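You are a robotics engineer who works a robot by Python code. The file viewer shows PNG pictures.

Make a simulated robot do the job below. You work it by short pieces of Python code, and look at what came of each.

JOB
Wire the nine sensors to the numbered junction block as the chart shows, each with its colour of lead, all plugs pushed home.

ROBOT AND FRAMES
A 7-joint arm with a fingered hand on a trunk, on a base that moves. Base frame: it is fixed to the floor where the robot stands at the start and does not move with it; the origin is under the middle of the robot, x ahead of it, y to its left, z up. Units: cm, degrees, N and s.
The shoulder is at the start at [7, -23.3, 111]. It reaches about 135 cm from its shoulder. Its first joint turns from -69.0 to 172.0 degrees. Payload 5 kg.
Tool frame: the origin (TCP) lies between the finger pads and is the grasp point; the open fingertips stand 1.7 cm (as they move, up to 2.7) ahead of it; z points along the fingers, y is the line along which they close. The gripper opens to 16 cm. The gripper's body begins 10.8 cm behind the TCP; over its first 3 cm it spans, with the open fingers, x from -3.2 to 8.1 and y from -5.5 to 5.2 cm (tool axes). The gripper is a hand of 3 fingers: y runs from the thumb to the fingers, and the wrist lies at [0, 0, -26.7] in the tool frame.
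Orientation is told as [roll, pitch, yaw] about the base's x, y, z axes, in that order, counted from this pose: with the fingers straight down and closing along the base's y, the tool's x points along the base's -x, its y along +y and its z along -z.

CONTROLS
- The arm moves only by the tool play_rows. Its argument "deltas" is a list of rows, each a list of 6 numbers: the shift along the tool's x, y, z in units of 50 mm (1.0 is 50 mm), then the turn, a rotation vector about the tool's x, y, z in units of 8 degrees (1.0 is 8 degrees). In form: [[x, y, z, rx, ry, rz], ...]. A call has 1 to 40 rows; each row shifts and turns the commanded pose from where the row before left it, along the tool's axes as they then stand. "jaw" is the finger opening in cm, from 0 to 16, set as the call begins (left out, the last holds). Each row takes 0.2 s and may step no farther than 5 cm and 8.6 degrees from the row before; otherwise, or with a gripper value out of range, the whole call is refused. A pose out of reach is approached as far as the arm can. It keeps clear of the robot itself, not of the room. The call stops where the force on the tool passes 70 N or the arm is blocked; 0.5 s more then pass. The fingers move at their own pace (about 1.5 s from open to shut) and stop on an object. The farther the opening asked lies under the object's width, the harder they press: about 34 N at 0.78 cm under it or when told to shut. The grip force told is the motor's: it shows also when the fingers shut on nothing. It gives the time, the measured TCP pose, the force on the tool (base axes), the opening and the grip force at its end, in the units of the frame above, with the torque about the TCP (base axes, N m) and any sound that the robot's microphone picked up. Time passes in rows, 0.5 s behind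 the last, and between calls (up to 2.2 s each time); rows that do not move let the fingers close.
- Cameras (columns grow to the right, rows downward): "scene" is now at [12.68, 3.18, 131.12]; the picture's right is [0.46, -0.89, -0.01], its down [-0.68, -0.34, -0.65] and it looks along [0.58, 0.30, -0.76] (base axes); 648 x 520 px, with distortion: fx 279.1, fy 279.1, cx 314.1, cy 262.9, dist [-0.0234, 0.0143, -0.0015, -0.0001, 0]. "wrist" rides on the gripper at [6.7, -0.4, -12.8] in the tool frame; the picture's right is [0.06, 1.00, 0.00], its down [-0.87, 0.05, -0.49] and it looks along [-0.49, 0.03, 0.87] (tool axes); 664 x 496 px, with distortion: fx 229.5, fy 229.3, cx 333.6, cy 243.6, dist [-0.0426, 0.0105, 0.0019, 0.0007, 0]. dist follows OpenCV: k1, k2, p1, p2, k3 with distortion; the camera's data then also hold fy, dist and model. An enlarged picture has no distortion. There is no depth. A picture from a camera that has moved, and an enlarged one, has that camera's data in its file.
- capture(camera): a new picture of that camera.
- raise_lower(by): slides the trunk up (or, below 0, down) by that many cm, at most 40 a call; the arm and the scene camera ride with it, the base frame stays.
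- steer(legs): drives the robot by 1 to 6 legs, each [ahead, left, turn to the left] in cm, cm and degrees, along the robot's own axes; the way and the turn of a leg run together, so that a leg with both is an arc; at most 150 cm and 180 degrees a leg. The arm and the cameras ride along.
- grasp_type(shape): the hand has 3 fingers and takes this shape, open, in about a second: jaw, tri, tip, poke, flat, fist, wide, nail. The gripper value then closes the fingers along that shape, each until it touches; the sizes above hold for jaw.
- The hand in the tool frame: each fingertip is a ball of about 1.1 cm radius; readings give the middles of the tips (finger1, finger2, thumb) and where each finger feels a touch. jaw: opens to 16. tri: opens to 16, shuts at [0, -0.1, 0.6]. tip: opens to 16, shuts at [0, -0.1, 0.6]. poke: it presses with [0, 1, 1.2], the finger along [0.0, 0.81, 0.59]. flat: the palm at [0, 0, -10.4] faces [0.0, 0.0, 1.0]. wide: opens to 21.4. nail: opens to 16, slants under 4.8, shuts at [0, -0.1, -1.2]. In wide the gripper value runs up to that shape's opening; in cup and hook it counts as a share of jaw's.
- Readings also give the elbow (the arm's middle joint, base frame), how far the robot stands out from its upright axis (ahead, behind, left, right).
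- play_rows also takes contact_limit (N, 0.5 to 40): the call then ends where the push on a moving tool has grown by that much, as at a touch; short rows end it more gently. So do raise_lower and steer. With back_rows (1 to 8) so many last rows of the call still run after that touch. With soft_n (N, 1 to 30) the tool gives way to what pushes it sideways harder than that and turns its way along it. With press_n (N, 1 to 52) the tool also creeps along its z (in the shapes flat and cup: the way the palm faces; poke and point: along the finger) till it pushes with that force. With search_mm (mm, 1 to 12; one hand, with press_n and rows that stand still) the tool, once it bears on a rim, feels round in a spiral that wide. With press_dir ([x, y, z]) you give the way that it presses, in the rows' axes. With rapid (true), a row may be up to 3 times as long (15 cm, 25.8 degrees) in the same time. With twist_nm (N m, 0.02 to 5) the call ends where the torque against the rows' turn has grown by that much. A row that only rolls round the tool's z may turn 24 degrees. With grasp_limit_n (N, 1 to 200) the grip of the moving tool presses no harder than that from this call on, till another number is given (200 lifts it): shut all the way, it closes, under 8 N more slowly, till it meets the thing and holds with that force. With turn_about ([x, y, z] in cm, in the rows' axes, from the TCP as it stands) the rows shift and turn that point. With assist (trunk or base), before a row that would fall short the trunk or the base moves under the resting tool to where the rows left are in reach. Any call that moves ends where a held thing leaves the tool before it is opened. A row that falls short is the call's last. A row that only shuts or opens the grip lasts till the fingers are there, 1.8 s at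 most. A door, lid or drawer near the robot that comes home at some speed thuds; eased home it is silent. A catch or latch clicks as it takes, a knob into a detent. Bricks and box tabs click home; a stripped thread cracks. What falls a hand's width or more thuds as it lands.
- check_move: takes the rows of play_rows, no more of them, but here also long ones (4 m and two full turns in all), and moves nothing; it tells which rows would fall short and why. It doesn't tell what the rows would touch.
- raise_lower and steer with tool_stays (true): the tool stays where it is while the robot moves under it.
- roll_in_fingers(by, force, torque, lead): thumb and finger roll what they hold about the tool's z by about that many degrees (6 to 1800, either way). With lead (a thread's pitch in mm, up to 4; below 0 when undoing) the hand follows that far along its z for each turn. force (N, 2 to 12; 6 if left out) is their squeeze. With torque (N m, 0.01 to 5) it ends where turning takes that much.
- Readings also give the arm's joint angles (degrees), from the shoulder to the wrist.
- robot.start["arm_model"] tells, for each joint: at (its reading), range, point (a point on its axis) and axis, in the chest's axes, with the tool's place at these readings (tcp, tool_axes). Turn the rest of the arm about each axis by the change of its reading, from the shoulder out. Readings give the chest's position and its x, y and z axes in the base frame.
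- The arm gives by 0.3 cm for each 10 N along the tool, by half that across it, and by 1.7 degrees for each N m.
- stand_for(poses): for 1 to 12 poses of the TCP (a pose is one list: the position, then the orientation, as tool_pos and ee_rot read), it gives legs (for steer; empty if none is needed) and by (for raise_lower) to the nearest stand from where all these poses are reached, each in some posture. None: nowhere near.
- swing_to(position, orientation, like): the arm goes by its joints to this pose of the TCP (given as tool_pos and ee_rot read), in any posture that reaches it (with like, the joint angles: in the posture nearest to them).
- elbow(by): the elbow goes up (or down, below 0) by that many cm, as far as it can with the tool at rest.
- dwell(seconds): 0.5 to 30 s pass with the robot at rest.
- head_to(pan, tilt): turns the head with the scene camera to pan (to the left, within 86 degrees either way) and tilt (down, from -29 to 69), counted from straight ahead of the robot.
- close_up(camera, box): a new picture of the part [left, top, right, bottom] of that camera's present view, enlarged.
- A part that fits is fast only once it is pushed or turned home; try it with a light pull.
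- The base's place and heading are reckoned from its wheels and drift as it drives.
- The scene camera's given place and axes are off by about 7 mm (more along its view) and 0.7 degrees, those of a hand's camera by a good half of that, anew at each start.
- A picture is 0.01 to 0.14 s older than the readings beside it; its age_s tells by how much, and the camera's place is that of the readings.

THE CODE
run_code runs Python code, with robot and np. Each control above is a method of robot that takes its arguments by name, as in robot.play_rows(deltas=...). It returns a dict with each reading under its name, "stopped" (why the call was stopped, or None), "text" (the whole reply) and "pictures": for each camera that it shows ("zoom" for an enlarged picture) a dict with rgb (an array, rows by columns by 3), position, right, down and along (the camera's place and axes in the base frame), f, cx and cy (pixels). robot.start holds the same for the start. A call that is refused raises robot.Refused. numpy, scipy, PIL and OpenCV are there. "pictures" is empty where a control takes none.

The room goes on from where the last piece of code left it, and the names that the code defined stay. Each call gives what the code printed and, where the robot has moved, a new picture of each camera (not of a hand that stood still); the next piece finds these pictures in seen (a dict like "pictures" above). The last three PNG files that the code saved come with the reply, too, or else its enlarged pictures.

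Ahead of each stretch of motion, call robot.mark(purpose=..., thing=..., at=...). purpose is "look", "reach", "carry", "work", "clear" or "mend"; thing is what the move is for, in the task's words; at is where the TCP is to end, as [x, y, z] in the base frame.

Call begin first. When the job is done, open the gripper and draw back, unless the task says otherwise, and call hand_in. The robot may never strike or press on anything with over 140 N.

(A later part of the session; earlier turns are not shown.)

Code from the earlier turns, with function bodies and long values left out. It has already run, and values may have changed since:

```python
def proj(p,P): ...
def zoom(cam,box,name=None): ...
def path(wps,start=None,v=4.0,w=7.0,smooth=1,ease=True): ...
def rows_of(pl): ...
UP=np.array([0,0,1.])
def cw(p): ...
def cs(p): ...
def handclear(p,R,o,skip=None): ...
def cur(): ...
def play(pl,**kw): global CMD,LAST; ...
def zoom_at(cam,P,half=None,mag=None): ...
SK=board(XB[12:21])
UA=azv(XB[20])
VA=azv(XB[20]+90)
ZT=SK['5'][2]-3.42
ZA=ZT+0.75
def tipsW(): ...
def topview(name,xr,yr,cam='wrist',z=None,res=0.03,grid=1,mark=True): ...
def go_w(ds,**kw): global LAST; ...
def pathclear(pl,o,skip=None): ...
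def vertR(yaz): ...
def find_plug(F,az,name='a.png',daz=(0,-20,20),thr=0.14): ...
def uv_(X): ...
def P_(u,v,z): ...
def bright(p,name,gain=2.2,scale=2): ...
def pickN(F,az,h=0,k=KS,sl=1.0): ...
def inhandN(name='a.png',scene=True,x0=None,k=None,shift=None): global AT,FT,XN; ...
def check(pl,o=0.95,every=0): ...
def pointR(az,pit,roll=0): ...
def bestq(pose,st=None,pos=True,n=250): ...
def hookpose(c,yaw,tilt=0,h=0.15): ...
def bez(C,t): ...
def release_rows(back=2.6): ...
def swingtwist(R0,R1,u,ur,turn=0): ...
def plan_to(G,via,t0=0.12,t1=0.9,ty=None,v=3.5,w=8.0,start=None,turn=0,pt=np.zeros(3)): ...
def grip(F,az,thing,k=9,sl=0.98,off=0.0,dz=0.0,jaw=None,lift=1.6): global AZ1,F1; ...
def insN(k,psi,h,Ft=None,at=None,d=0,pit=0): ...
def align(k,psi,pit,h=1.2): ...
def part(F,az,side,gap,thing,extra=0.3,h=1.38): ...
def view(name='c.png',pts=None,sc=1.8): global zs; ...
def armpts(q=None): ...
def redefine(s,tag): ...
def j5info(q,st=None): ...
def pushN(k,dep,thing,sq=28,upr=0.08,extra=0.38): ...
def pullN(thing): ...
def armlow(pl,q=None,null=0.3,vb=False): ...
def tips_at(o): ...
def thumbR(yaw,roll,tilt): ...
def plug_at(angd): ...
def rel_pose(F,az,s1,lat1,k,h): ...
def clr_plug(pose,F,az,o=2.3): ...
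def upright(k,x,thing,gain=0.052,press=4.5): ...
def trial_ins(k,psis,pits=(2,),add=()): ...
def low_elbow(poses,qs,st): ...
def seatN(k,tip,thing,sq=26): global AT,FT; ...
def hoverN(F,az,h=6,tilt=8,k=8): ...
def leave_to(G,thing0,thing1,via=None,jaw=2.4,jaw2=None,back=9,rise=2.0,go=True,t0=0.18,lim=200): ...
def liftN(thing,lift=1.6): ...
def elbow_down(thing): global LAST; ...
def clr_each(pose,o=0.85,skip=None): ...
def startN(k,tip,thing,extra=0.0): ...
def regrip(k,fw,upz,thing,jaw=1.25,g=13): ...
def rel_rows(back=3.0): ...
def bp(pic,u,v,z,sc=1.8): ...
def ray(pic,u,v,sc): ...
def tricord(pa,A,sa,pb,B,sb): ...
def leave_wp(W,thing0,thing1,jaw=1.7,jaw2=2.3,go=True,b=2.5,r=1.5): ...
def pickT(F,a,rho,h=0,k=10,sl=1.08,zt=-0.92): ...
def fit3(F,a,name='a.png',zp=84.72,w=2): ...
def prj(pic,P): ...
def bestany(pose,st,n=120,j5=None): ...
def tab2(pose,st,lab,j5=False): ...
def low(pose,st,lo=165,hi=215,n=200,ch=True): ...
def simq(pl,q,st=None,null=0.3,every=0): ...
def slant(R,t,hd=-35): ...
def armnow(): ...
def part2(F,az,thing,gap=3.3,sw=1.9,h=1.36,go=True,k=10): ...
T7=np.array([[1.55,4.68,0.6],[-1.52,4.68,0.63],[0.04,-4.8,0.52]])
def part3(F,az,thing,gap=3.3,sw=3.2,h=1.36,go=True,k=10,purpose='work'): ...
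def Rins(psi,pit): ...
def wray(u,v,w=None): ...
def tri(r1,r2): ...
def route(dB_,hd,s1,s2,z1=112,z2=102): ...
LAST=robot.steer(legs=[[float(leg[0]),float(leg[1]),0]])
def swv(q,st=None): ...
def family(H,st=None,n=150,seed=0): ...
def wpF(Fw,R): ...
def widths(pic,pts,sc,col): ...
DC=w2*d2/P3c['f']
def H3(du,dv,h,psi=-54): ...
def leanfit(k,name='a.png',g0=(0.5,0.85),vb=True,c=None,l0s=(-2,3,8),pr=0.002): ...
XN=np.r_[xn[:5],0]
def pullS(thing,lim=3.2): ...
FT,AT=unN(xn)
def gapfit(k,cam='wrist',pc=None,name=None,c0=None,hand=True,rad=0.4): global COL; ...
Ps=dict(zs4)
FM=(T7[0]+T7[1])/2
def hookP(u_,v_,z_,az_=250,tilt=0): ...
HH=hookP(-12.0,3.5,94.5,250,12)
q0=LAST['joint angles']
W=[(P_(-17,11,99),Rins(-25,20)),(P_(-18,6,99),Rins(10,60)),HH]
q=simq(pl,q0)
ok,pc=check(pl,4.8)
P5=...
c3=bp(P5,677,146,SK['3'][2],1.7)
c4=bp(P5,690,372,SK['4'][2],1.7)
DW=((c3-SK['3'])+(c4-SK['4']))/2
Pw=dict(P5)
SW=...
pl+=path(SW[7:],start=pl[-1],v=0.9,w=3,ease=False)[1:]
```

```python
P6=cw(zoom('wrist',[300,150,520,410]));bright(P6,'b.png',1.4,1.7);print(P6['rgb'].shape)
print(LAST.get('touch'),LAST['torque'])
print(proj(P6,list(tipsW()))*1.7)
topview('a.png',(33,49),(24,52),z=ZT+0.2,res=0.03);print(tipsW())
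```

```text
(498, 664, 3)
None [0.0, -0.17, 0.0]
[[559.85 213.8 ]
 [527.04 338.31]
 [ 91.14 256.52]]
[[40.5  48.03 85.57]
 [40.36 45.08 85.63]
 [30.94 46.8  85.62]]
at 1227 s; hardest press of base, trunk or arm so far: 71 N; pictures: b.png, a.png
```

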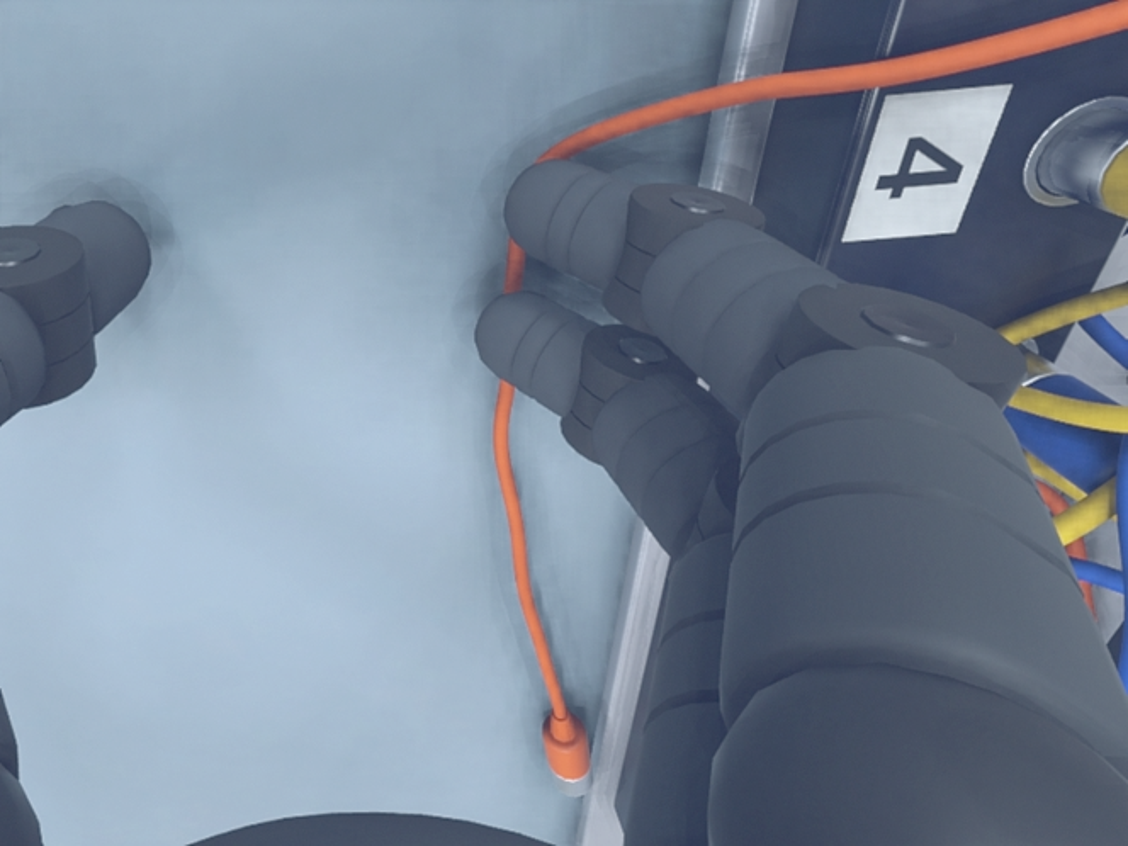

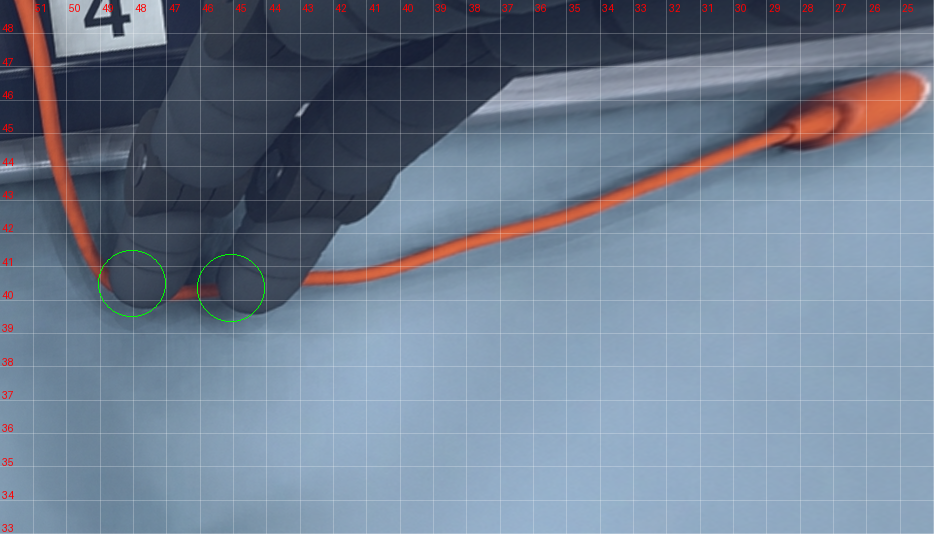

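```python
p,R=cur();d=R[:,1]*[1,1,0];d/=np.linalg.norm(d)
robot.mark(purpose='work',thing='draw the cord of the orange CLAMP lead away from the block',at=list(map(float,p+d*1.4-UP*0.4)))
go_w([d*0.25+UP*0.05,d*0.35,d*0.4-UP*0.1,d*0.4-UP*0.15,-UP*0.1,0*UP],press_n=2.0)
print(cur()[0]-p,LAST['ft_force'],LAST.get('mean force'),LAST['torque'],LAST.get('touch'),[(uv_(t),round(t[2],2)) for t in tipsW()])
topview('a.png',(33,49),(24,52),z=ZT+0.2,res=0.03)
```

```text
[ 1.28  0.06 -0.05] [-1.2, 0.6, 2.4] None [-0.02, -0.11, -0.01] None [(array([-15.8,   3.3]), np.float64(85.53)), (array([-16. ,   0.3]), np.float64(85.55)), (array([-25.3,   3.2]), np.float64(85.6))]
at 1228 s; hardest press of base, trunk or arm so far: 71 N; pictures: scene, wrist, a.png
```

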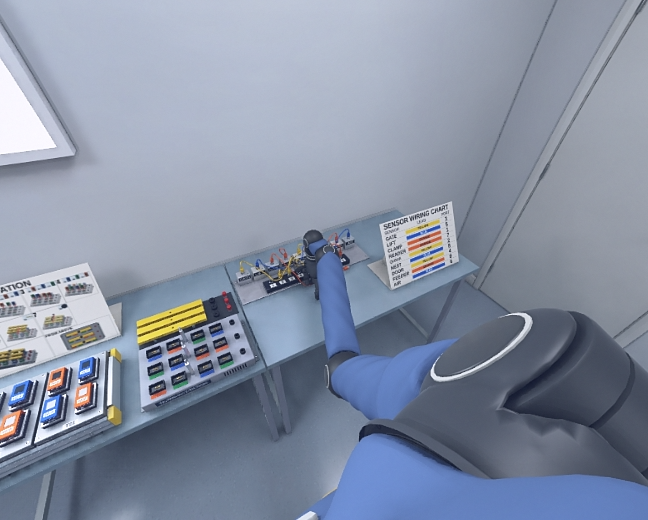

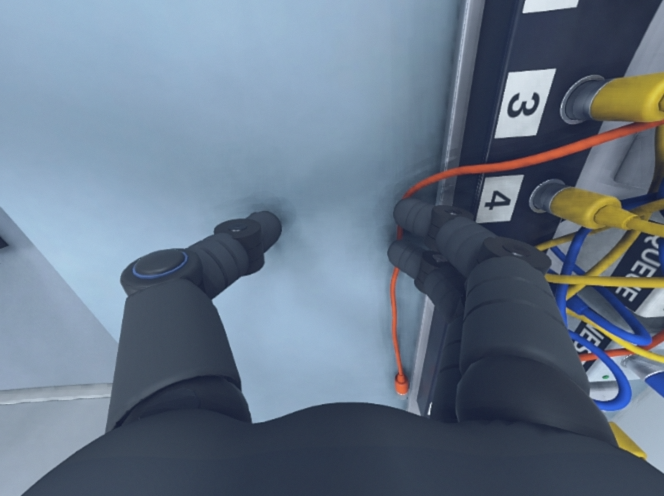

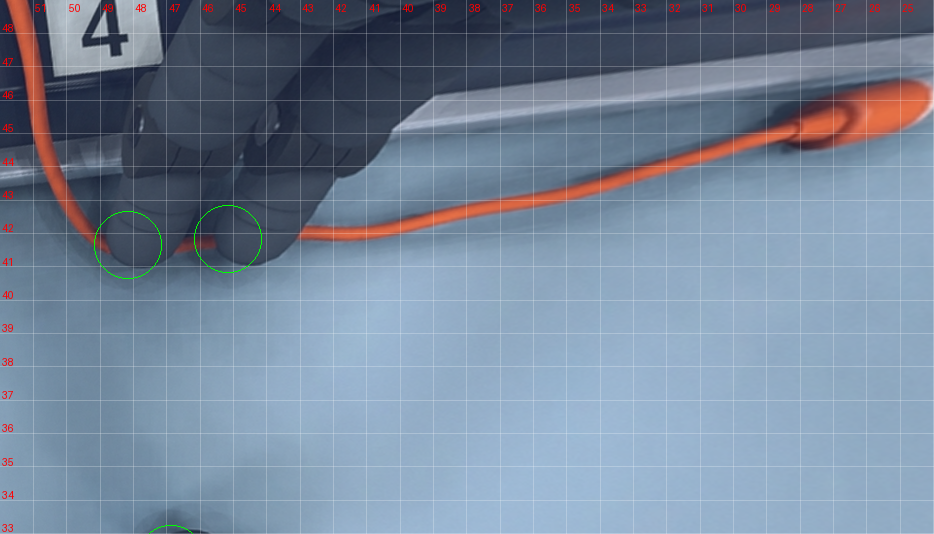

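```python
tgt=np.array([43.75,32.6,87.1]);R2=vertR(278+100);H=(tgt-R2@FM,R2);print([(uv_(H[0]+R2@t)) for t in T7])
p,R=cur()
pl=path([(p+UP*0.8-UA*0.2,R),(p+UP*1.7-VA*3-UA*0.8,R),(H[0]+UP*0.3-UA*0.3+VA*3,R2),H],v=2.0,w=5)
simq(pl,LAST['joint angles']);print(robot.check_move(deltas=rows_of(pl))['text'].split('\n')[0],len(pl))
robot.mark(purpose='reach',thing='cord of the orange CLAMP lead, behind its plug',at=list(map(float,H[0])))
play(pl,contact_limit=6)
topview('a.png',(36,50),(20,42),z=ZT+0.5,res=0.022);print(tipsW())
```

```text
[array([-16. , -10.9]), array([-15.4, -13.9]), array([-25. , -14.2])]
margin 11(j6) chart 15.4 err 0.0 q [  30.   20.   41.   63.  -35. -100.   -8.] sw 186
every row is in reach 11
t 1235.5 stop None pos [39.31 31.23 87.84] err [0.01 0.09 0.13] ang 0.2 F [-0.4, 0.6, -0.1] open 7.17 grip 0.2 q [29.7, 19.3, 41.4, 64.6, -37.6, -100.9, -5.7] elb [-8.73, 47.99, 110.39]
    torque: [0.01, 0.01, -0.05] | fingertips: [[1.51, 4.56, 0.61], [-1.56, 4.72, 0.62], [0.01, -4.83, 0.52]] | joints allow a turn about the tool's z of: [280.0, -210.0] | hardest press of base, trunk or arm so far: 71 N
[[43.19 34.06 87.21]
 [44.28 31.19 87.22]
 [34.71 29.75 87.33]]
at 1236 s; hardest press of base, trunk or arm so far: 71 N; pictures: scene, wrist, a.png
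```

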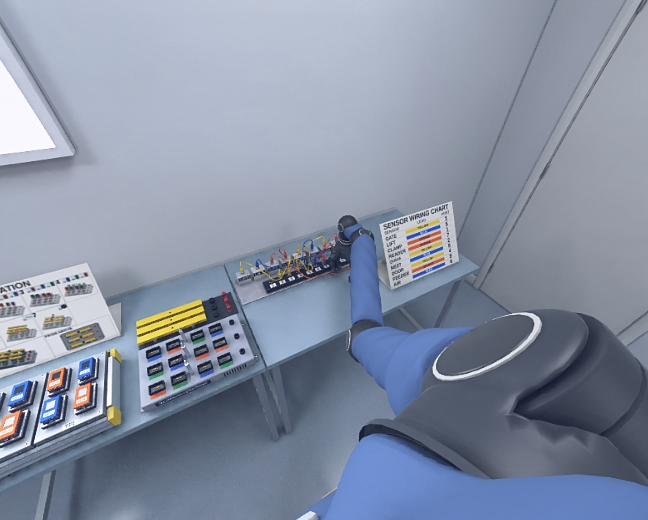

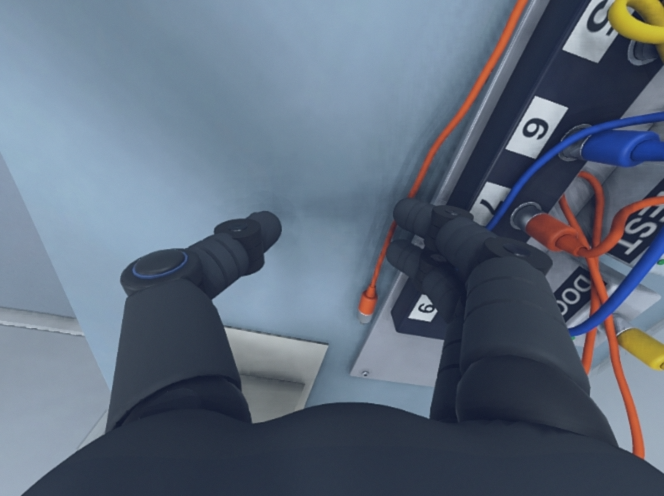

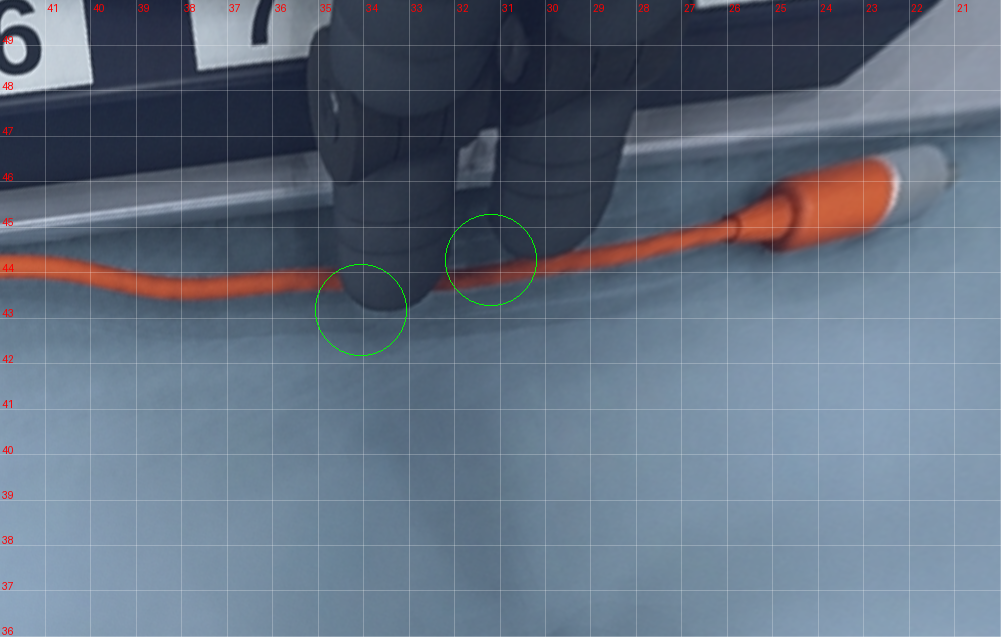

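```python
Fo,azo=find_plug(np.array([45.8,22.4,ZA]),283,name='b.png')
P7=cw(zoom_at('wrist',[np.array([44,36,84.5]),np.array([45.5,21,84.5])],mag=5))
o=np.array(P7['position']);al=np.array(P7['along'])
for y_,x_ in ((35.5,43.8),(32,43.85),(29.5,44.2),(28,44.55),(27,44.8)):
    px=proj(P7,[np.array([x_,y_,ZT+0.5])])[0];w_=widths(P7,[px],1.0,'o')[0]
    d=al+np.array(P7['right'])*(px[0]-P7['cx'])/P7['f']+np.array(P7['down'])*(px[1]-P7['cy'])/P7['f'];print(y_,w_,(o+d*DC*P7['f']/w_).round(2))
P8=cw(zoom('wrist',[180,270,400,430]));bright(P8,'c.png',1.2,1.7)
zs5=cs(zoom_at('scene',[P_(-8,-10,88),P_(-30,-10,ZT),P_(-8,-32,88),P_(-32,-32,ZT)],mag=6));bright(zs5,'a.png',1.2,1.7)
```

```text
plug [45.82 22.22 84.75] az -76.3 score 0.27 u -14.6
35.5 18.40000000000026 [42.85 35.77 86.65]
32 16.000000000000227 [43.18 32.51 86.  ]
29.5 14.200000000000202 [43.88 29.83 85.18]
28 14.000000000000199 [44.03 28.62 85.56]
27 13.300000000000189 [44.47 27.42 85.15]
at 1236 s; hardest press of base, trunk or arm so far: 71 N; pictures: b.png, c.png, a.png
```

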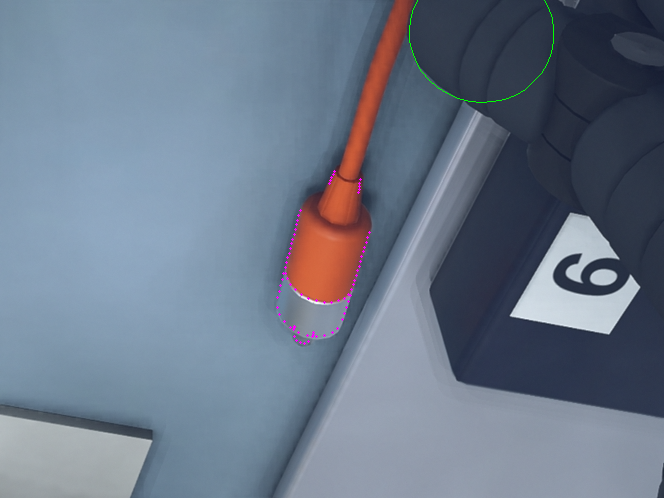

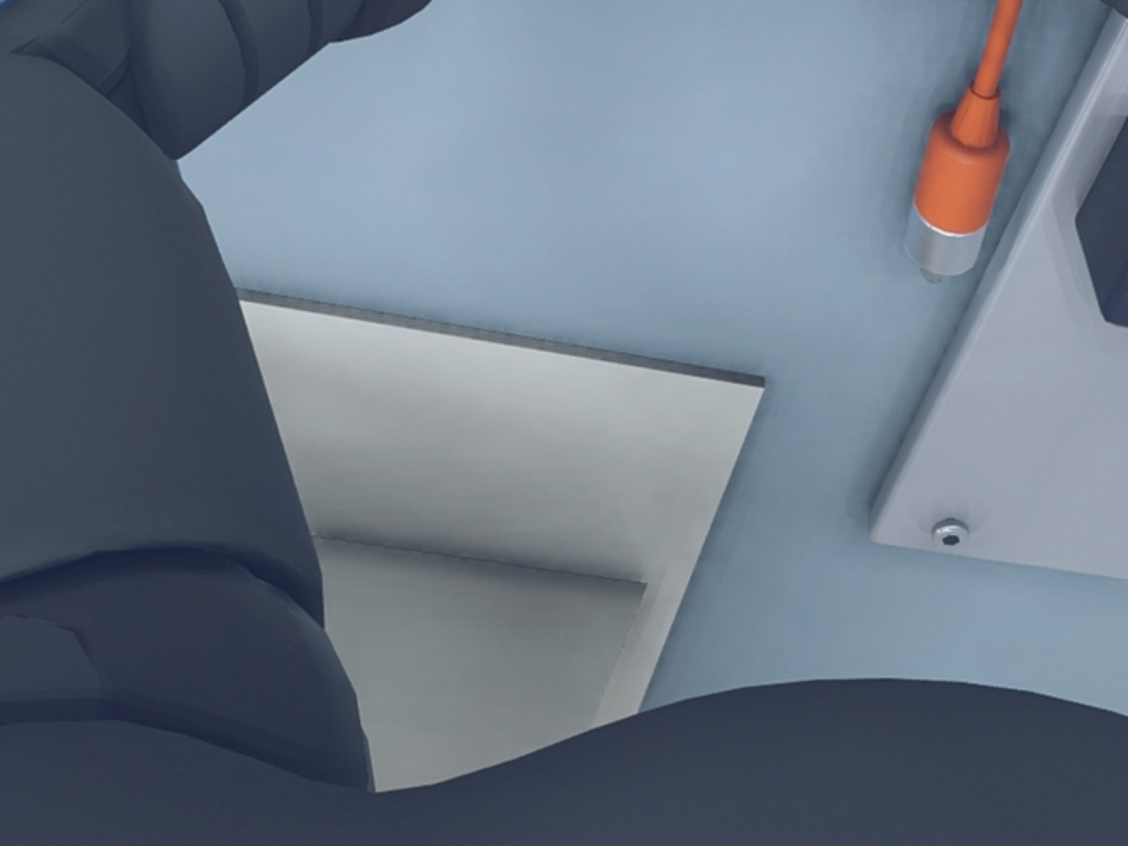

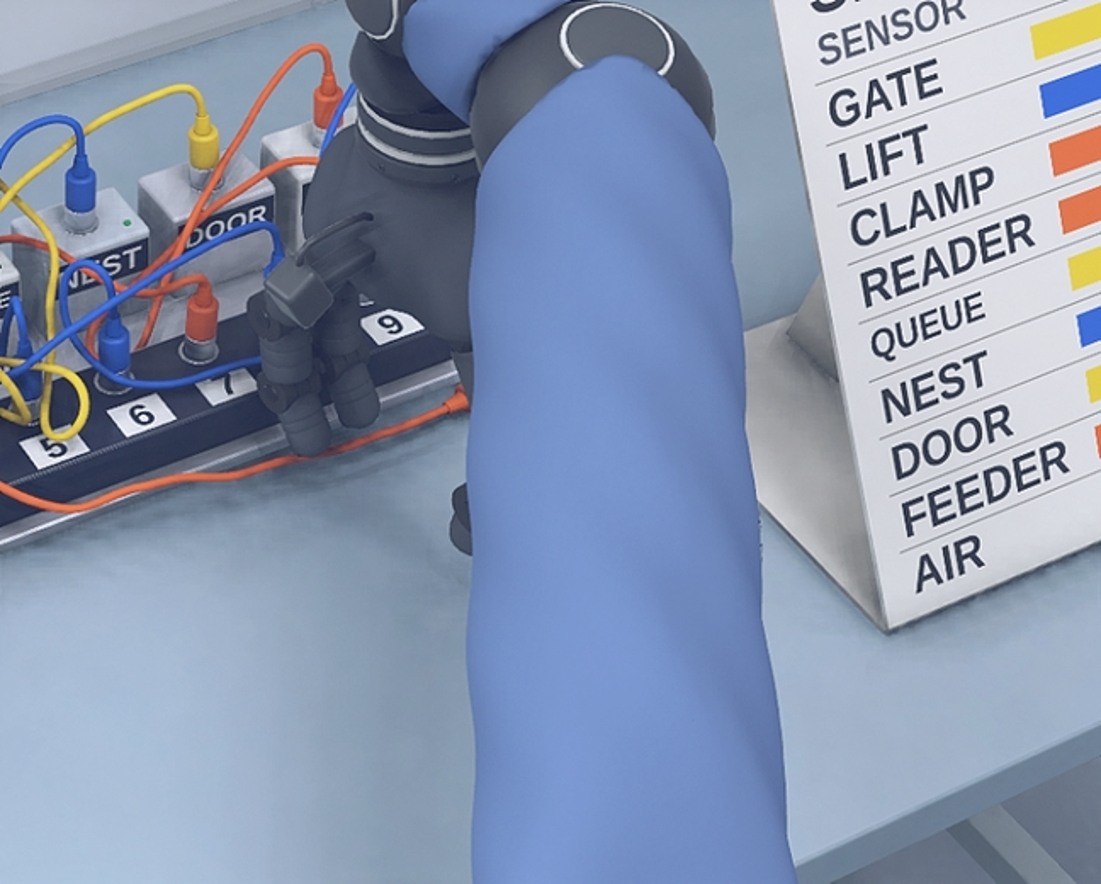

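```python
def fpose(m,azl): 
    R=vertR(azl+90);return np.array(m,float)-R@FM,R
m0=np.array([44.3,29.15,0])
pl=path([fpose(m0+UP*86.9,284.5)],v=1.2,w=4,ease=False);pl+=path([fpose(m0+UP*85.65,284.5)],start=pl[-1],v=0.5,ease=False)[1:]
DR=[fpose(m0+UP*85.55,284.5),fpose(P_(-17.5,-15.2,85.55),275),fpose(P_(-20,-14,85.55),262),fpose(P_(-22.5,-12.3,85.55),248)]
pl2=path(DR[1:],start=DR[0],v=0.8,w=3.5);simq(pl+pl2,LAST['joint angles']);print(robot.check_move(deltas=rows_of(pl+pl2))['text'].split('\n')[0],len(pl2))
robot.mark(purpose='work',thing='draw the orange plug of the CLAMP lead away from the block',at=list(map(float,DR[-1][0])))
play(pl,contact_limit=4);print(tipsW())
topview('a.png',(36,50),(20,42),z=ZT+0.25,res=0.022)
```

```text
margin 12(j6) chart 12.2 err 0.0 q [  22.   14.   40.   78.  -18. -103.   17.] sw 184
every row is in reach 14
t 1238.3 stop None pos [39.67 27.8  86.17] err [-0.1  -0.16 -0.1 ] ang 0.4 F [-1.5, 0.7, 0.5] open 7.17 grip 0.0 q [29.7, 22.4, 40.7, 60.0, -35.7, -97.4, -5.1] elb [-8.35, 45.17, 111.5]
    torque: [0.01, -0.07, -0.02] | fingertips: [[1.51, 4.56, 0.61], [-1.53, 4.56, 0.61], [0.01, -4.83, 0.52]] | touch: [-, [-1.69, 7.23, -1.19], -] | joints allow a turn about the tool's z of: [350.0, -230.0] | hardest press of base, trunk or arm so far: 71 N
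[[43.69 30.42 85.54]
 [44.47 27.48 85.55]
 [35.   26.58 85.66]]
at 1238 s; hardest press of base, trunk or arm so far: 71 N; pictures: scene, wrist, a.png
```

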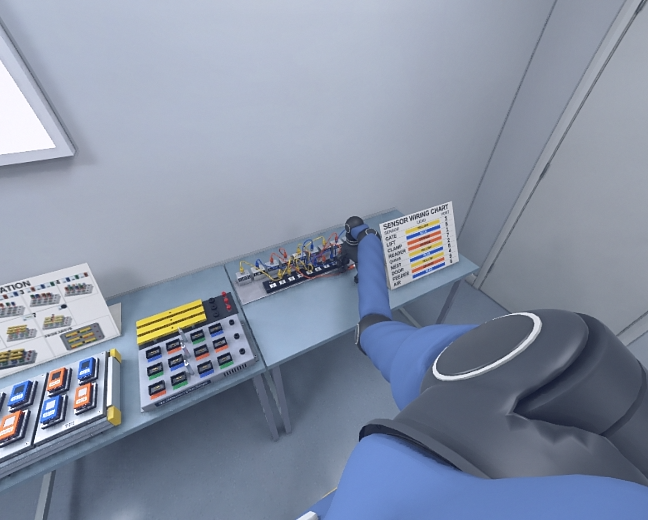

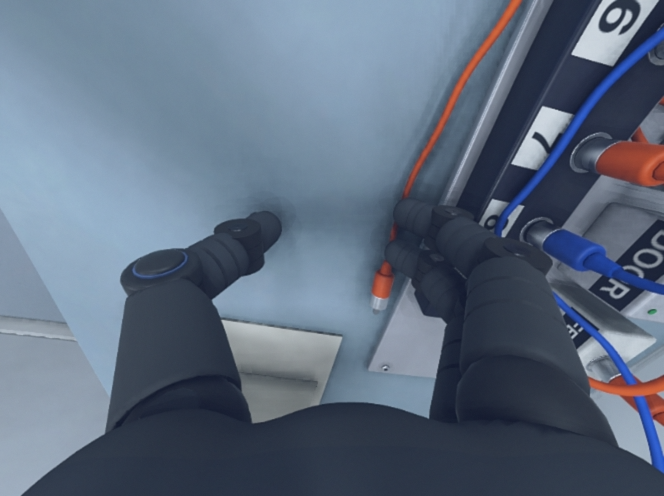

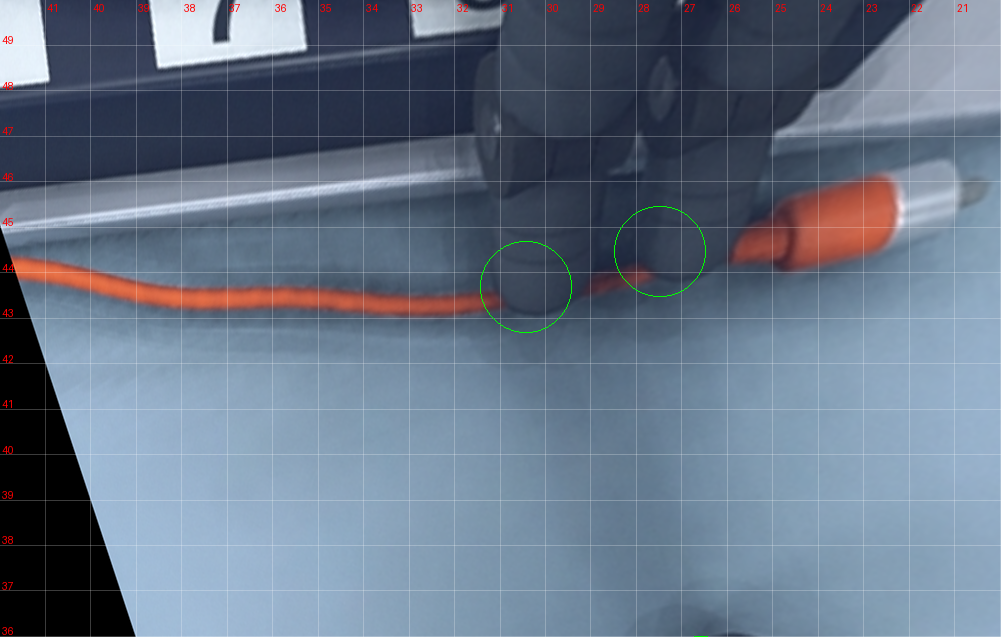

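```python
p,R=cur()
DR=[fpose(P_(-17.5,-15.3,85.55),275),fpose(P_(-20,-14,85.55),262),fpose(P_(-22.5,-12.3,85.55),248)]
pl=[(p,R),(p-UA*0.12-UP*0.05,R)];pl+=path([(w[0]+UP*(p[2]-0.05-w[0][2]),w[1]) for w in DR],start=pl[-1],v=0.8,w=3.5)[1:]
play(pl,press_n=2.5);print(tipsW())
topview('a.png',(28,46),(18,42),z=ZT+0.4,res=0.025)
```

```text
t 1241.6 stop None pos [32.35 33.62 86.12] err [0.04 0.05 0.01] ang 0.6 F [0.9, -0.3, 2.8] open 7.17 grip 0.1 q [21.6, 13.2, 40.9, 78.4, -18.9, -103.3, 18.0] elb [-16.11, 51.44, 105.13]
    torque: [-0.02, -0.12, 0.0] | fingertips: [[1.52, 4.7, 0.54], [-1.53, 4.56, 0.61], [0.01, -4.83, 0.52]] | joints allow a turn about the tool's z of: [230.0, -230.0] | hardest press of base, trunk or arm so far: 71 N
[[37.28 33.23 85.63]
 [35.98 30.47 85.54]
 [27.9  35.48 85.59]]
at 1242 s; hardest press of base, trunk or arm so far: 71 N; pictures: scene, wrist, a.png
```

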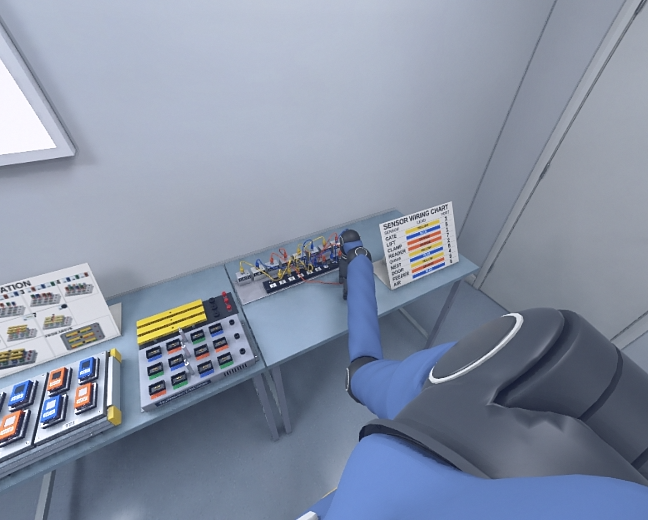

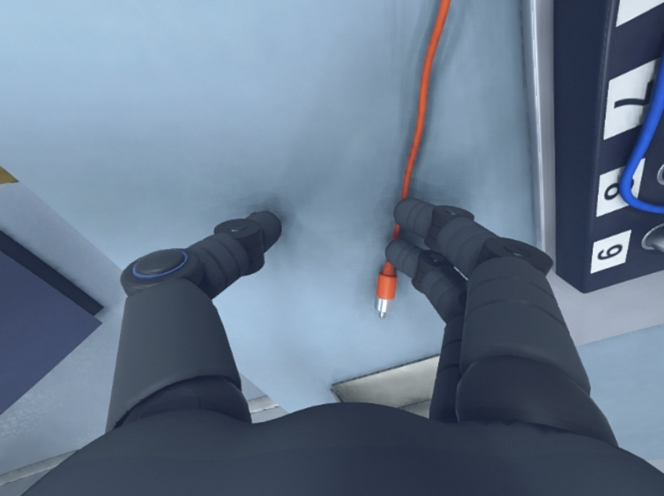

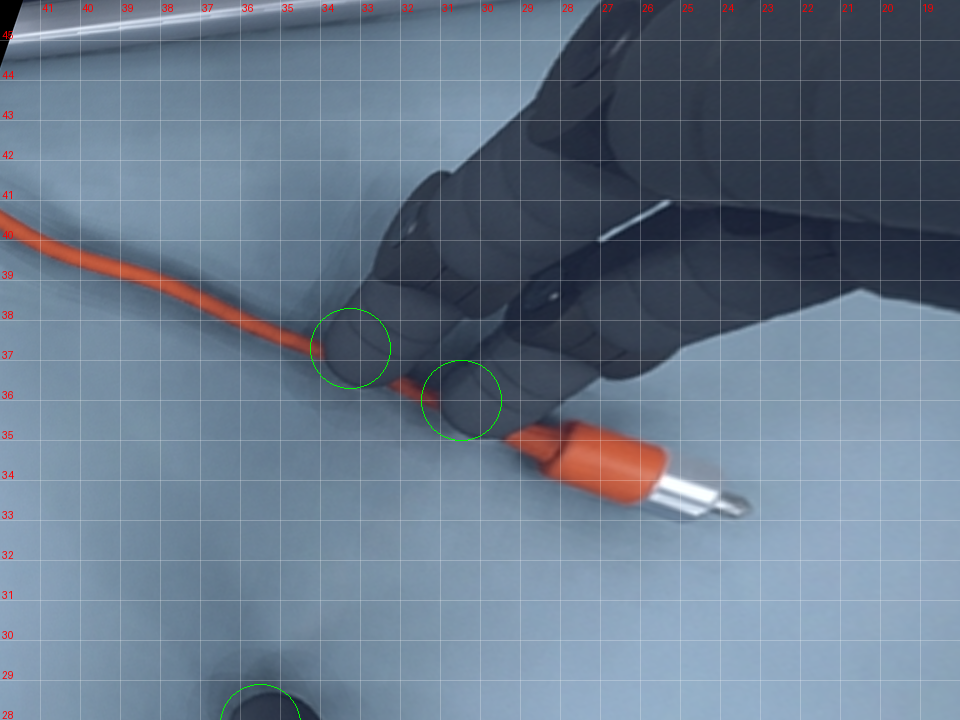

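```python
Fo,azo=np.array([33.7,25.4,ZA]),250.0
G=hoverN(Fo,azo,h=3.6,tilt=0,k=10);p,R=cur()
pl0=[(p,R),(p+UP*0.3,R),(p+UP*0.9,R)];pl=path([(p+UP*2.0+(G[0]-p)*[0.25,0.25,0],R),G],start=pl0[-1],v=1.6,w=5)
simq(pl0+pl[1:],LAST['joint angles']);print(pathclear(pl[3:],2.3),pathclear(path([pickN(Fo,azo,h=0.2,k=10,sl=1.1)],start=G),2.3),robot.check_move(deltas=rows_of(pl0+pl[1:]))['text'].split('\n')[0])
robot.mark(purpose='reach',thing='orange plug of the CLAMP lead',at=list(map(float,G[0])))
play(pl0);play(pl,jaw=2.3,grasp_limit_n=200)
Fo,azo=find_plug(Fo,azo)
```

```text
margin 11(j6) chart 12.2 err 0.0 q [  25.   18.   44.   71.  -23. -102.    6.] sw 185
{'table': 3.62, 'wall': 34.96, 'sens': 15.51, 'block': 6.22, 'chart': 7.97, 'plugs': 8.86} {'table': 0.22, 'wall': 34.91, 'sens': 15.16, 'block': 4.65, 'chart': 7.97, 'plugs': 8.29} every row is in reach
t 1242.8 stop None pos [32.43 33.58 86.67] err [ 0.08 -0.05 -0.36] ang 0.2 F [0.8, -0.1, 0.2] open 7.17 grip 0.1 q [21.8, 13.2, 41.1, 79.0, -18.9, -104.1, 17.8] elb [-16.03, 51.46, 105.33]
    torque: [0.0, 0.0, 0.0] | fingertips: [[1.52, 4.7, 0.54], [-1.53, 4.56, 0.61], [0.01, -4.83, 0.52]] | joints allow a turn about the tool's z of: [220.0, -230.0] | hardest press of base, trunk or arm so far: 71 N
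t 1244.8 stop None pos [34.45 27.5  87.19] err [ 0.1  -0.03 -0.24] ang 0.4 F [0.4, -0.1, -0.1] open 2.22 grip 0.0 q [24.7, 17.9, 43.9, 71.8, -24.7, -102.6, 7.0] elb [-12.77, 47.82, 107.78]
    torque: [0.02, 0.02, -0.02] | fingertips: [[1.43, 2.16, -1.14], [-1.54, 2.19, -1.17], [0.03, -2.28, -1.34]] | joints allow a turn about the tool's z of: [250.0, -220.0] | hardest press of base, trunk or arm so far: 71 N
plug [33.74 25.59 84.75] az -113.8 score 0.27 u -26.2
at 1245 s; hardest press of base, trunk or arm so far: 71 N; pictures: scene, wrist, a.png
```

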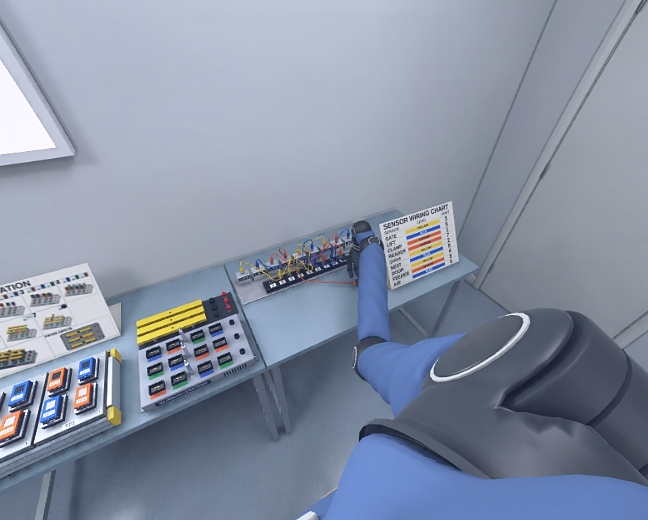

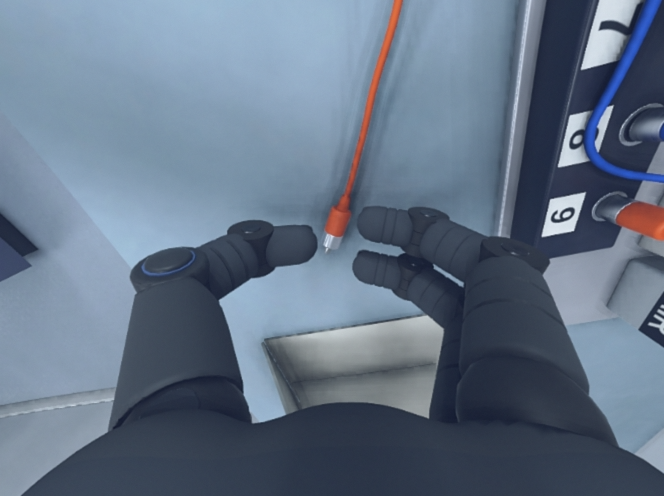

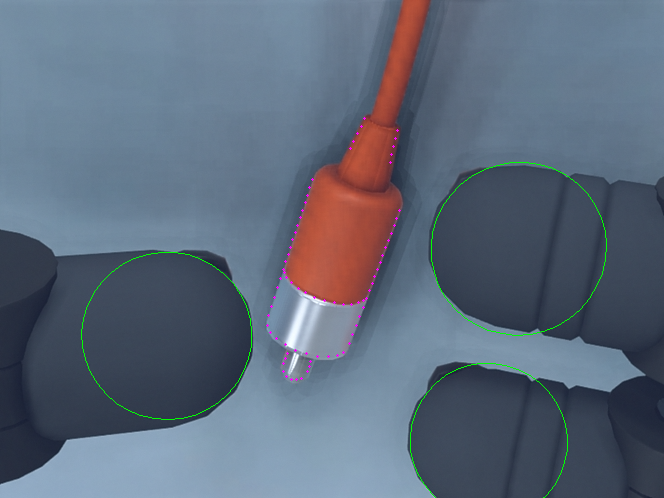

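```python
ok=grip(Fo,azo%360,'orange plug of the CLAMP lead',k=10,sl=1.1);print(ok)
```

```text
lateral [ 1.76  2.31 -2.37] s [4.15 1.23 1.99] h [1.19 1.23 1.4 ] skew 10.1
  F [0.0, 0.3, -0.1] None None
plug [33.8  25.59 84.75] az -113.5 score 0.24 u -26.1
  pressed h [0.97 0.98 1.19] [-0.7, 0.6, 7.1] [True, True, True]
t 1248.2 None h [0.99 1.07 1.14] p [34.41 27.7  83.84] F [0.15, -0.18, 6.36] op 1.05 6.5 tips [[1.5, 1.37, -1.15], [-1.49, 1.53, -1.22], [-0.03, -1.67, -1.3]] touch [[1.46, 1.04, -0.52], [-1.58, 1.03, -0.5], [-0.11, -1.18, -0.72]]
plug [33.54 25.57 84.75] az -110.3 score 0.18 u -26.4
lateral [ 1.26  1.76 -1.58] s [3.95 1.   2.08] h [0.99 1.07 1.14] skew 6.6
  squeezed 0.88 [[1.47, 0.69, -0.92], [-1.42, 0.73, -0.94], [-0.03, -0.76, -1.08]]
t 1250.1 None h [2.54 2.46 2.77] p [34.65 27.88 85.32] F [-0.8, -0.3, -0.4] op 0.86 14.3 tips [[1.48, 1.35, -1.22], [-1.51, 1.4, -1.14], [-0.03, -1.61, -1.44]] touch [[1.55, 0.54, -1.09], [-1.41, 0.61, -1.07], [-0.13, -0.65, -1.04]]
in hand: s2 1.11 y -0.04 z -0.78 skew 7.0 pitch 0.9 shift [0.01 0.  ] score 0.33 | tip [-3.35 -0.45 -0.83]
True
at 1250 s; hardest press of base, trunk or arm so far: 71 N; pictures: scene, wrist, b.png, a.png
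```

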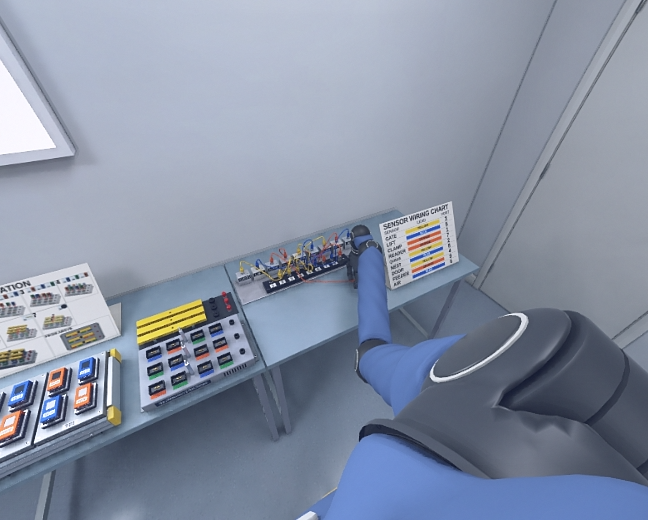

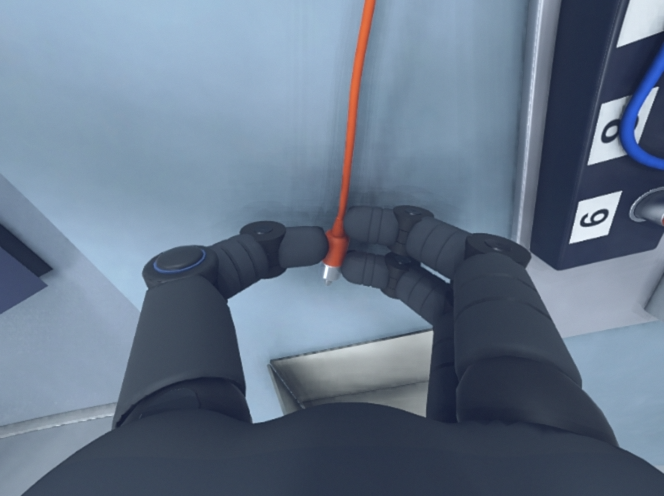

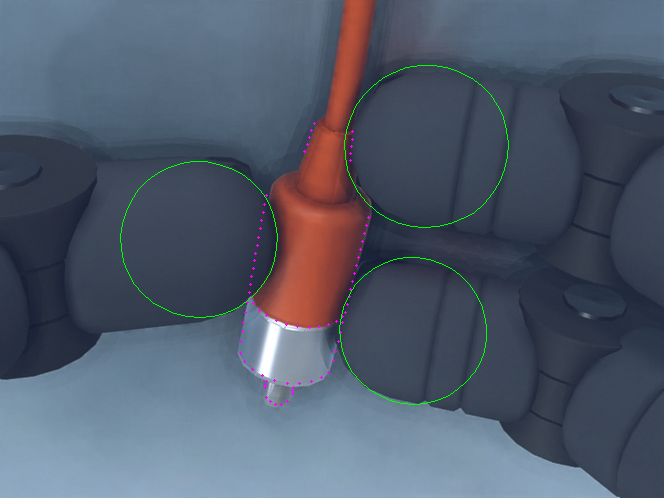

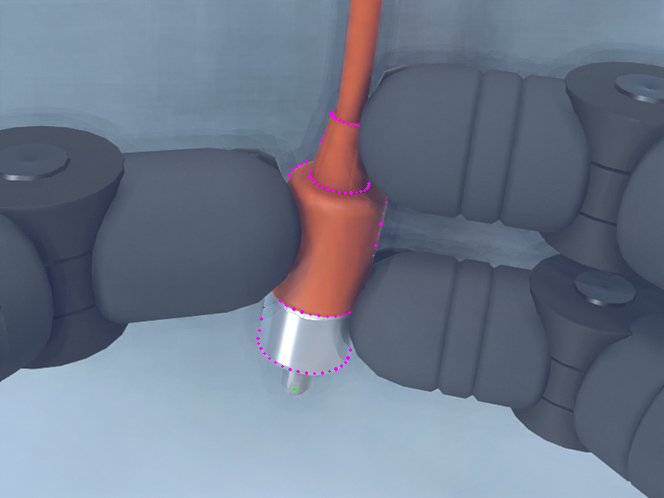

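```python
for psi in (-18,-22,-26,-30,-35):
    H=insN('1',psi,0.08,pit=7);print(psi,clr_each(H),handclear(*H,0.85))
p,R=cur();F0=p+R@FT
H=insN('1',-27,5.0,d=-UA*1.5+VA*0.5,pit=7.5)
def cordlen(p_,R_):
    b=p_+R_@(FT-AT*3.9);return np.linalg.norm(b-P_(-12.8,7,87.8))
for W in ([(p+UP*2.5-UA*0.5+VA*1.5,R),wpF(P_(-30,-7,90.5),Rins(38,85)),wpF(P_(-31,5,92),Rins(10,68)),wpF(P_(-27,15,93),Rins(-8,38)),wpF(P_(-18,18.5,93),Rins(-20,11)),H],
          [(p+UP*2.5-UA*0.5+VA*1.5,R),wpF(P_(-30,-7,90.5),Rins(33,85)),wpF(P_(-31,5,92),Rins(3,70)),wpF(P_(-27,15,93),Rins(-14,38)),wpF(P_(-18,18.5,93),Rins(-23,11)),H]):
    pl=path(W,v=2.8,w=6.5);q=simq(pl,LAST['joint angles'],every=4);armlow(pl);print(len(pl),pathclear(pl,0.85),np.round([cordlen(*w) for w in pl[::3]],1))
    q=simq(path([insN('1',-27,0.08,pit=7.5)],start=pl[-1],v=0.7),q);j=j5info(q);print(j,uv_(j[0]),uv_(j[2]))
```

```text
-18 {'2': [0.01, 0.12, 0.35]} {'table': 3.31, 'wall': 24.1, 'sens': 4.35, 'block': 0.34, 'chart': 43.16, 'plugs': 0.01}
-22 {'2': [0.3, 0.4, 0.59]} {'table': 3.31, 'wall': 23.81, 'sens': 4.06, 'block': 0.34, 'chart': 43.48, 'plugs': 0.3}
-26 {'2': [0.6, 0.67, 0.84]} {'table': 3.31, 'wall': 23.52, 'sens': 3.77, 'block': 0.34, 'chart': 43.81, 'plugs': 0.6}
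-30 {'2': [0.89, 0.95, 1.09]} {'table': 3.31, 'wall': 23.23, 'sens': 3.48, 'block': 0.34, 'chart': 44.18, 'plugs': 0.89}
-35 {'2': [1.25, 1.3, 1.41]} {'table': 3.31, 'wall': 22.89, 'sens': 3.14, 'block': 0.34, 'chart': 44.66, 'plugs': 1.25}
   0 [35. 28. 85.] [  24.   18.   43.   69.  -22. -100.   10.] sw 184 elb [-13.  47. 107.] [55.5, 19.1, 13.9, 12.5] e0.0
   4 [32. 35. 89.] [  22.   11.   43.   83.  -14. -106.   18.] sw 188 elb [-16.  53. 105.] [60.4, 26.8, 21.4, 19.2] e0.0
   8 [29. 43. 91.] [  19.    1.   43.   97.   -3. -102.   32.] sw 194 elb [-22.  61. 102.] [68.8, 37.1, 31.0, 28.0] e0.0
   12 [29. 51. 93.] [ 15. -11.  42. 107.   5. -85.  41.] sw 203 elb [-29.  71. 101.] [80.3, 48.5, 41.5, 36.7] e0.0
   16 [31. 58. 94.] [  6. -17.  35. 110.   0. -55.  60.] sw 206 elb [-38.  75. 101.] [89.6, 57.4, 51.2, 44.7] e0.0
   20 [38. 62. 95.] [  2.  -8.  15.  98.  19. -19.  72.] sw 192 elb [-39.  66.  99.] [84.2, 61.6, 56.2, 49.4] e0.0
   24 [47. 64. 95.] [12. -4.  8. 80. 33. -5. 77.] sw 187 elb [-29.  66. 100.] [76.7, 63.7, 58.5, 52.0] e0.0
margin 4(j2) chart 12.5 err 0.0 q [12. -4.  8. 80. 33. -5. 77.] sw 187
j5 low 98.0 margin 4(j2) chart 12.5 err 0.0 q [12. -4.  8. 80. 33. -5. 77.] elbow [-29.  66. 100.]
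25 {'table': 1.62, 'wall': 24.92, 'sens': 6.54, 'block': 5.26, 'chart': 8.32, 'plugs': 3.5} [24.6 21.3 17.9 15.9 15.3 15.8 15.3 14.6 14.5]
margin 20(j2) chart 52.0 err 0.0 q [14.  2. -0. 71. 39. -4. 88.] sw 176
(array([14.4, 75.4, 93.3]), 5, array([23.2, 72.3, 92.9]), 85) [-39.5  33.7] [-31.2  29.5]
   0 [35. 28. 85.] [  24.   18.   43.   69.  -22. -100.   10.] sw 184 elb [-13.  47. 107.] [55.5, 19.1, 13.9, 12.5] e0.0
   4 [32. 34. 89.] [  22.   12.   43.   81.  -14. -105.   19.] sw 187 elb [-15.  52. 105.] [59.6, 25.9, 20.5, 18.2] e0.0
   8 [30. 41. 91.] [  18.    5.   41.   94.   -3. -103.   34.] sw 190 elb [-21.  58. 102.] [66.3, 35.1, 29.1, 26.1] e0.0
   12 [29. 49. 92.] [ 12.  -3.  35. 105.   8. -91.  50.] sw 191 elb [-28.  64. 100.] [74.7, 46.2, 39.9, 35.1] e0.0
   16 [30. 56. 94.] [  4. -10.  26. 110.  12. -62.  62.] sw 194 elb [-38.  68.  99.] [84.2, 56.6, 50.3, 43.3] e0.0
   20 [36. 61. 95.] [  1.  -4.  10. 101.  26. -28.  73.] sw 186 elb [-39.  63.  98.] [82.2, 62.1, 56.4, 48.8] e0.0
   24 [45. 63. 95.] [10. -1.  4. 83. 36. -9. 80.] sw 182 elb [-30.  63. 100.] [75.4, 63.5, 58.3, 51.7] e0.0
   25 [47. 64. 95.] [12. -1.  3. 80. 37. -7. 81.] sw 181 elb [-28.  63. 100.] [74.1, 63.6, 58.5, 52.0] e0.0
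margin 9(j6) chart 12.5 err 0.0 q [12. -1.  3. 80. 37. -7. 81.] sw 181
j5 low 97.7 margin 9(j6) chart 12.5 err 0.0 q [12. -1.  3. 80. 37. -7. 81.] elbow [-28.  63. 100.]
26 {'table': 1.62, 'wall': 24.92, 'sens': 6.54, 'block': 5.26, 'chart': 8.32, 'plugs': 3.5} [24.6 21.7 18.7 16.2 15.4 15.3 15.7 14.9 14.2]
margin 23(j2) chart 52.0 err 0.0 q [14.  4. -3. 71. 41. -5. 90.] sw 173
(array([14.4, 75.4, 93.1]), 7, array([23.2, 72.3, 92.9]), 83) [-39.5  33.7] [-31.2  29.5]
at 1250 s; hardest press of base, trunk or arm so far: 71 N; pictures: none, as the robot has not moved
```

```python
H=insN('1',-25,5.0,d=-UA*1.8+VA*0.8,pit=8.5)
W=[(p+UP*2.5-UA*0.8+VA*1.2,R),wpF(P_(-32,-8,90.5),Rins(35,82)),wpF(P_(-34,5,92),Rins(5,66)),wpF(P_(-29,17,93),Rins(-12,36)),wpF(P_(-19,20,93),Rins(-21,12)),H]
pl=path(W,v=2.8,w=6.5);q=simq(pl,LAST['joint angles']);armlow(pl);print(np.round([cordlen(*w) for w in pl[::3]],1));ok,pc=check(pl,0.85)
q=simq(path([insN('1',-25,0.08,pit=8.5)],start=pl[-1],v=0.7),q);j=j5info(q);print(j,uv_(j[0]),uv_(j[2]))
if ok:
    robot.mark(purpose='carry',thing='orange plug of the CLAMP lead to port 1',at=list(map(float,H[0])))
    play(pl,contact_limit=7);print(j5info(LAST['joint angles']),swv(LAST['joint angles'])[0])
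    inhandN(x0=list(XN[:5]));view('c.png',[P_(3,32,95),P_(-26,32,ZT),P_(3,-5,95),P_(-22,0,ZT)])
    P1a=cw(zoom('wrist',[235,225,445,385]));bright(P1a,'b.png',1.3,1.7)
```

```text
margin 5(j2) chart 12.5 err 0.0 q [11. -1.  4. 82. 34. -9. 80.] sw 181
j5 low 98.0 margin 5(j2) chart 12.5 err 0.0 q [11. -1.  4. 82. 34. -9. 80.] elbow [-29.  63. 100.]
[24.6 22.6 20.7 18.8 18.2 17.8 17.9 16.3 14.6]
25 rows {'table': 1.62, 'wall': 25.32, 'sens': 6.88, 'block': 5.27, 'chart': 8.32, 'plugs': 3.67} | every row is in reach
margin 23(j2) chart 51.9 err 0.0 q [13.  4. -2. 73. 38. -7. 89.] sw 173
(array([14.1, 74.2, 93.5]), 6, array([23.1, 71.4, 93.3]), 84) [-40.   32.5] [-31.4  28.6]
t 1273.6 stop None pos [46.32 63.56 94.67] err [-0.01 -0.25 -0.03] ang 0.2 F [0.7, 0.2, -0.7] open 0.87 grip 14.3 q [10.8, 5.0, -4.2, 81.5, 40.5, -12.6, 86.0] elb [-27.53, 58.75, 99.88]
    torque: [0.0, 0.0, 0.01] | fingertips: [[1.48, 1.35, -1.22], [-1.51, 1.4, -1.14], [-0.03, -1.61, -1.44]] | touch: [[1.59, 0.51, -1.0], [-1.39, 0.64, -1.07], [-0.16, -0.68, -1.16]] | joints allow a turn about the tool's z of: [70.0, -360.0] | hardest press of base, trunk or arm so far: 71 N
(array([11.8, 74.9, 97.8]), 6, array([20.8, 72.1, 98.7]), 87) 171.81435782535507
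in hand: s2 1.08 y -0.05 z -0.73 skew 6.5 pitch 1.9 shift [0.08 0.13] score 0.55 | tip [-3.35 -0.43 -0.84]
at 1278 s; hardest press of base, trunk or arm so far: 71 N; pictures: scene, wrist, a.png, c.png, b.png
```

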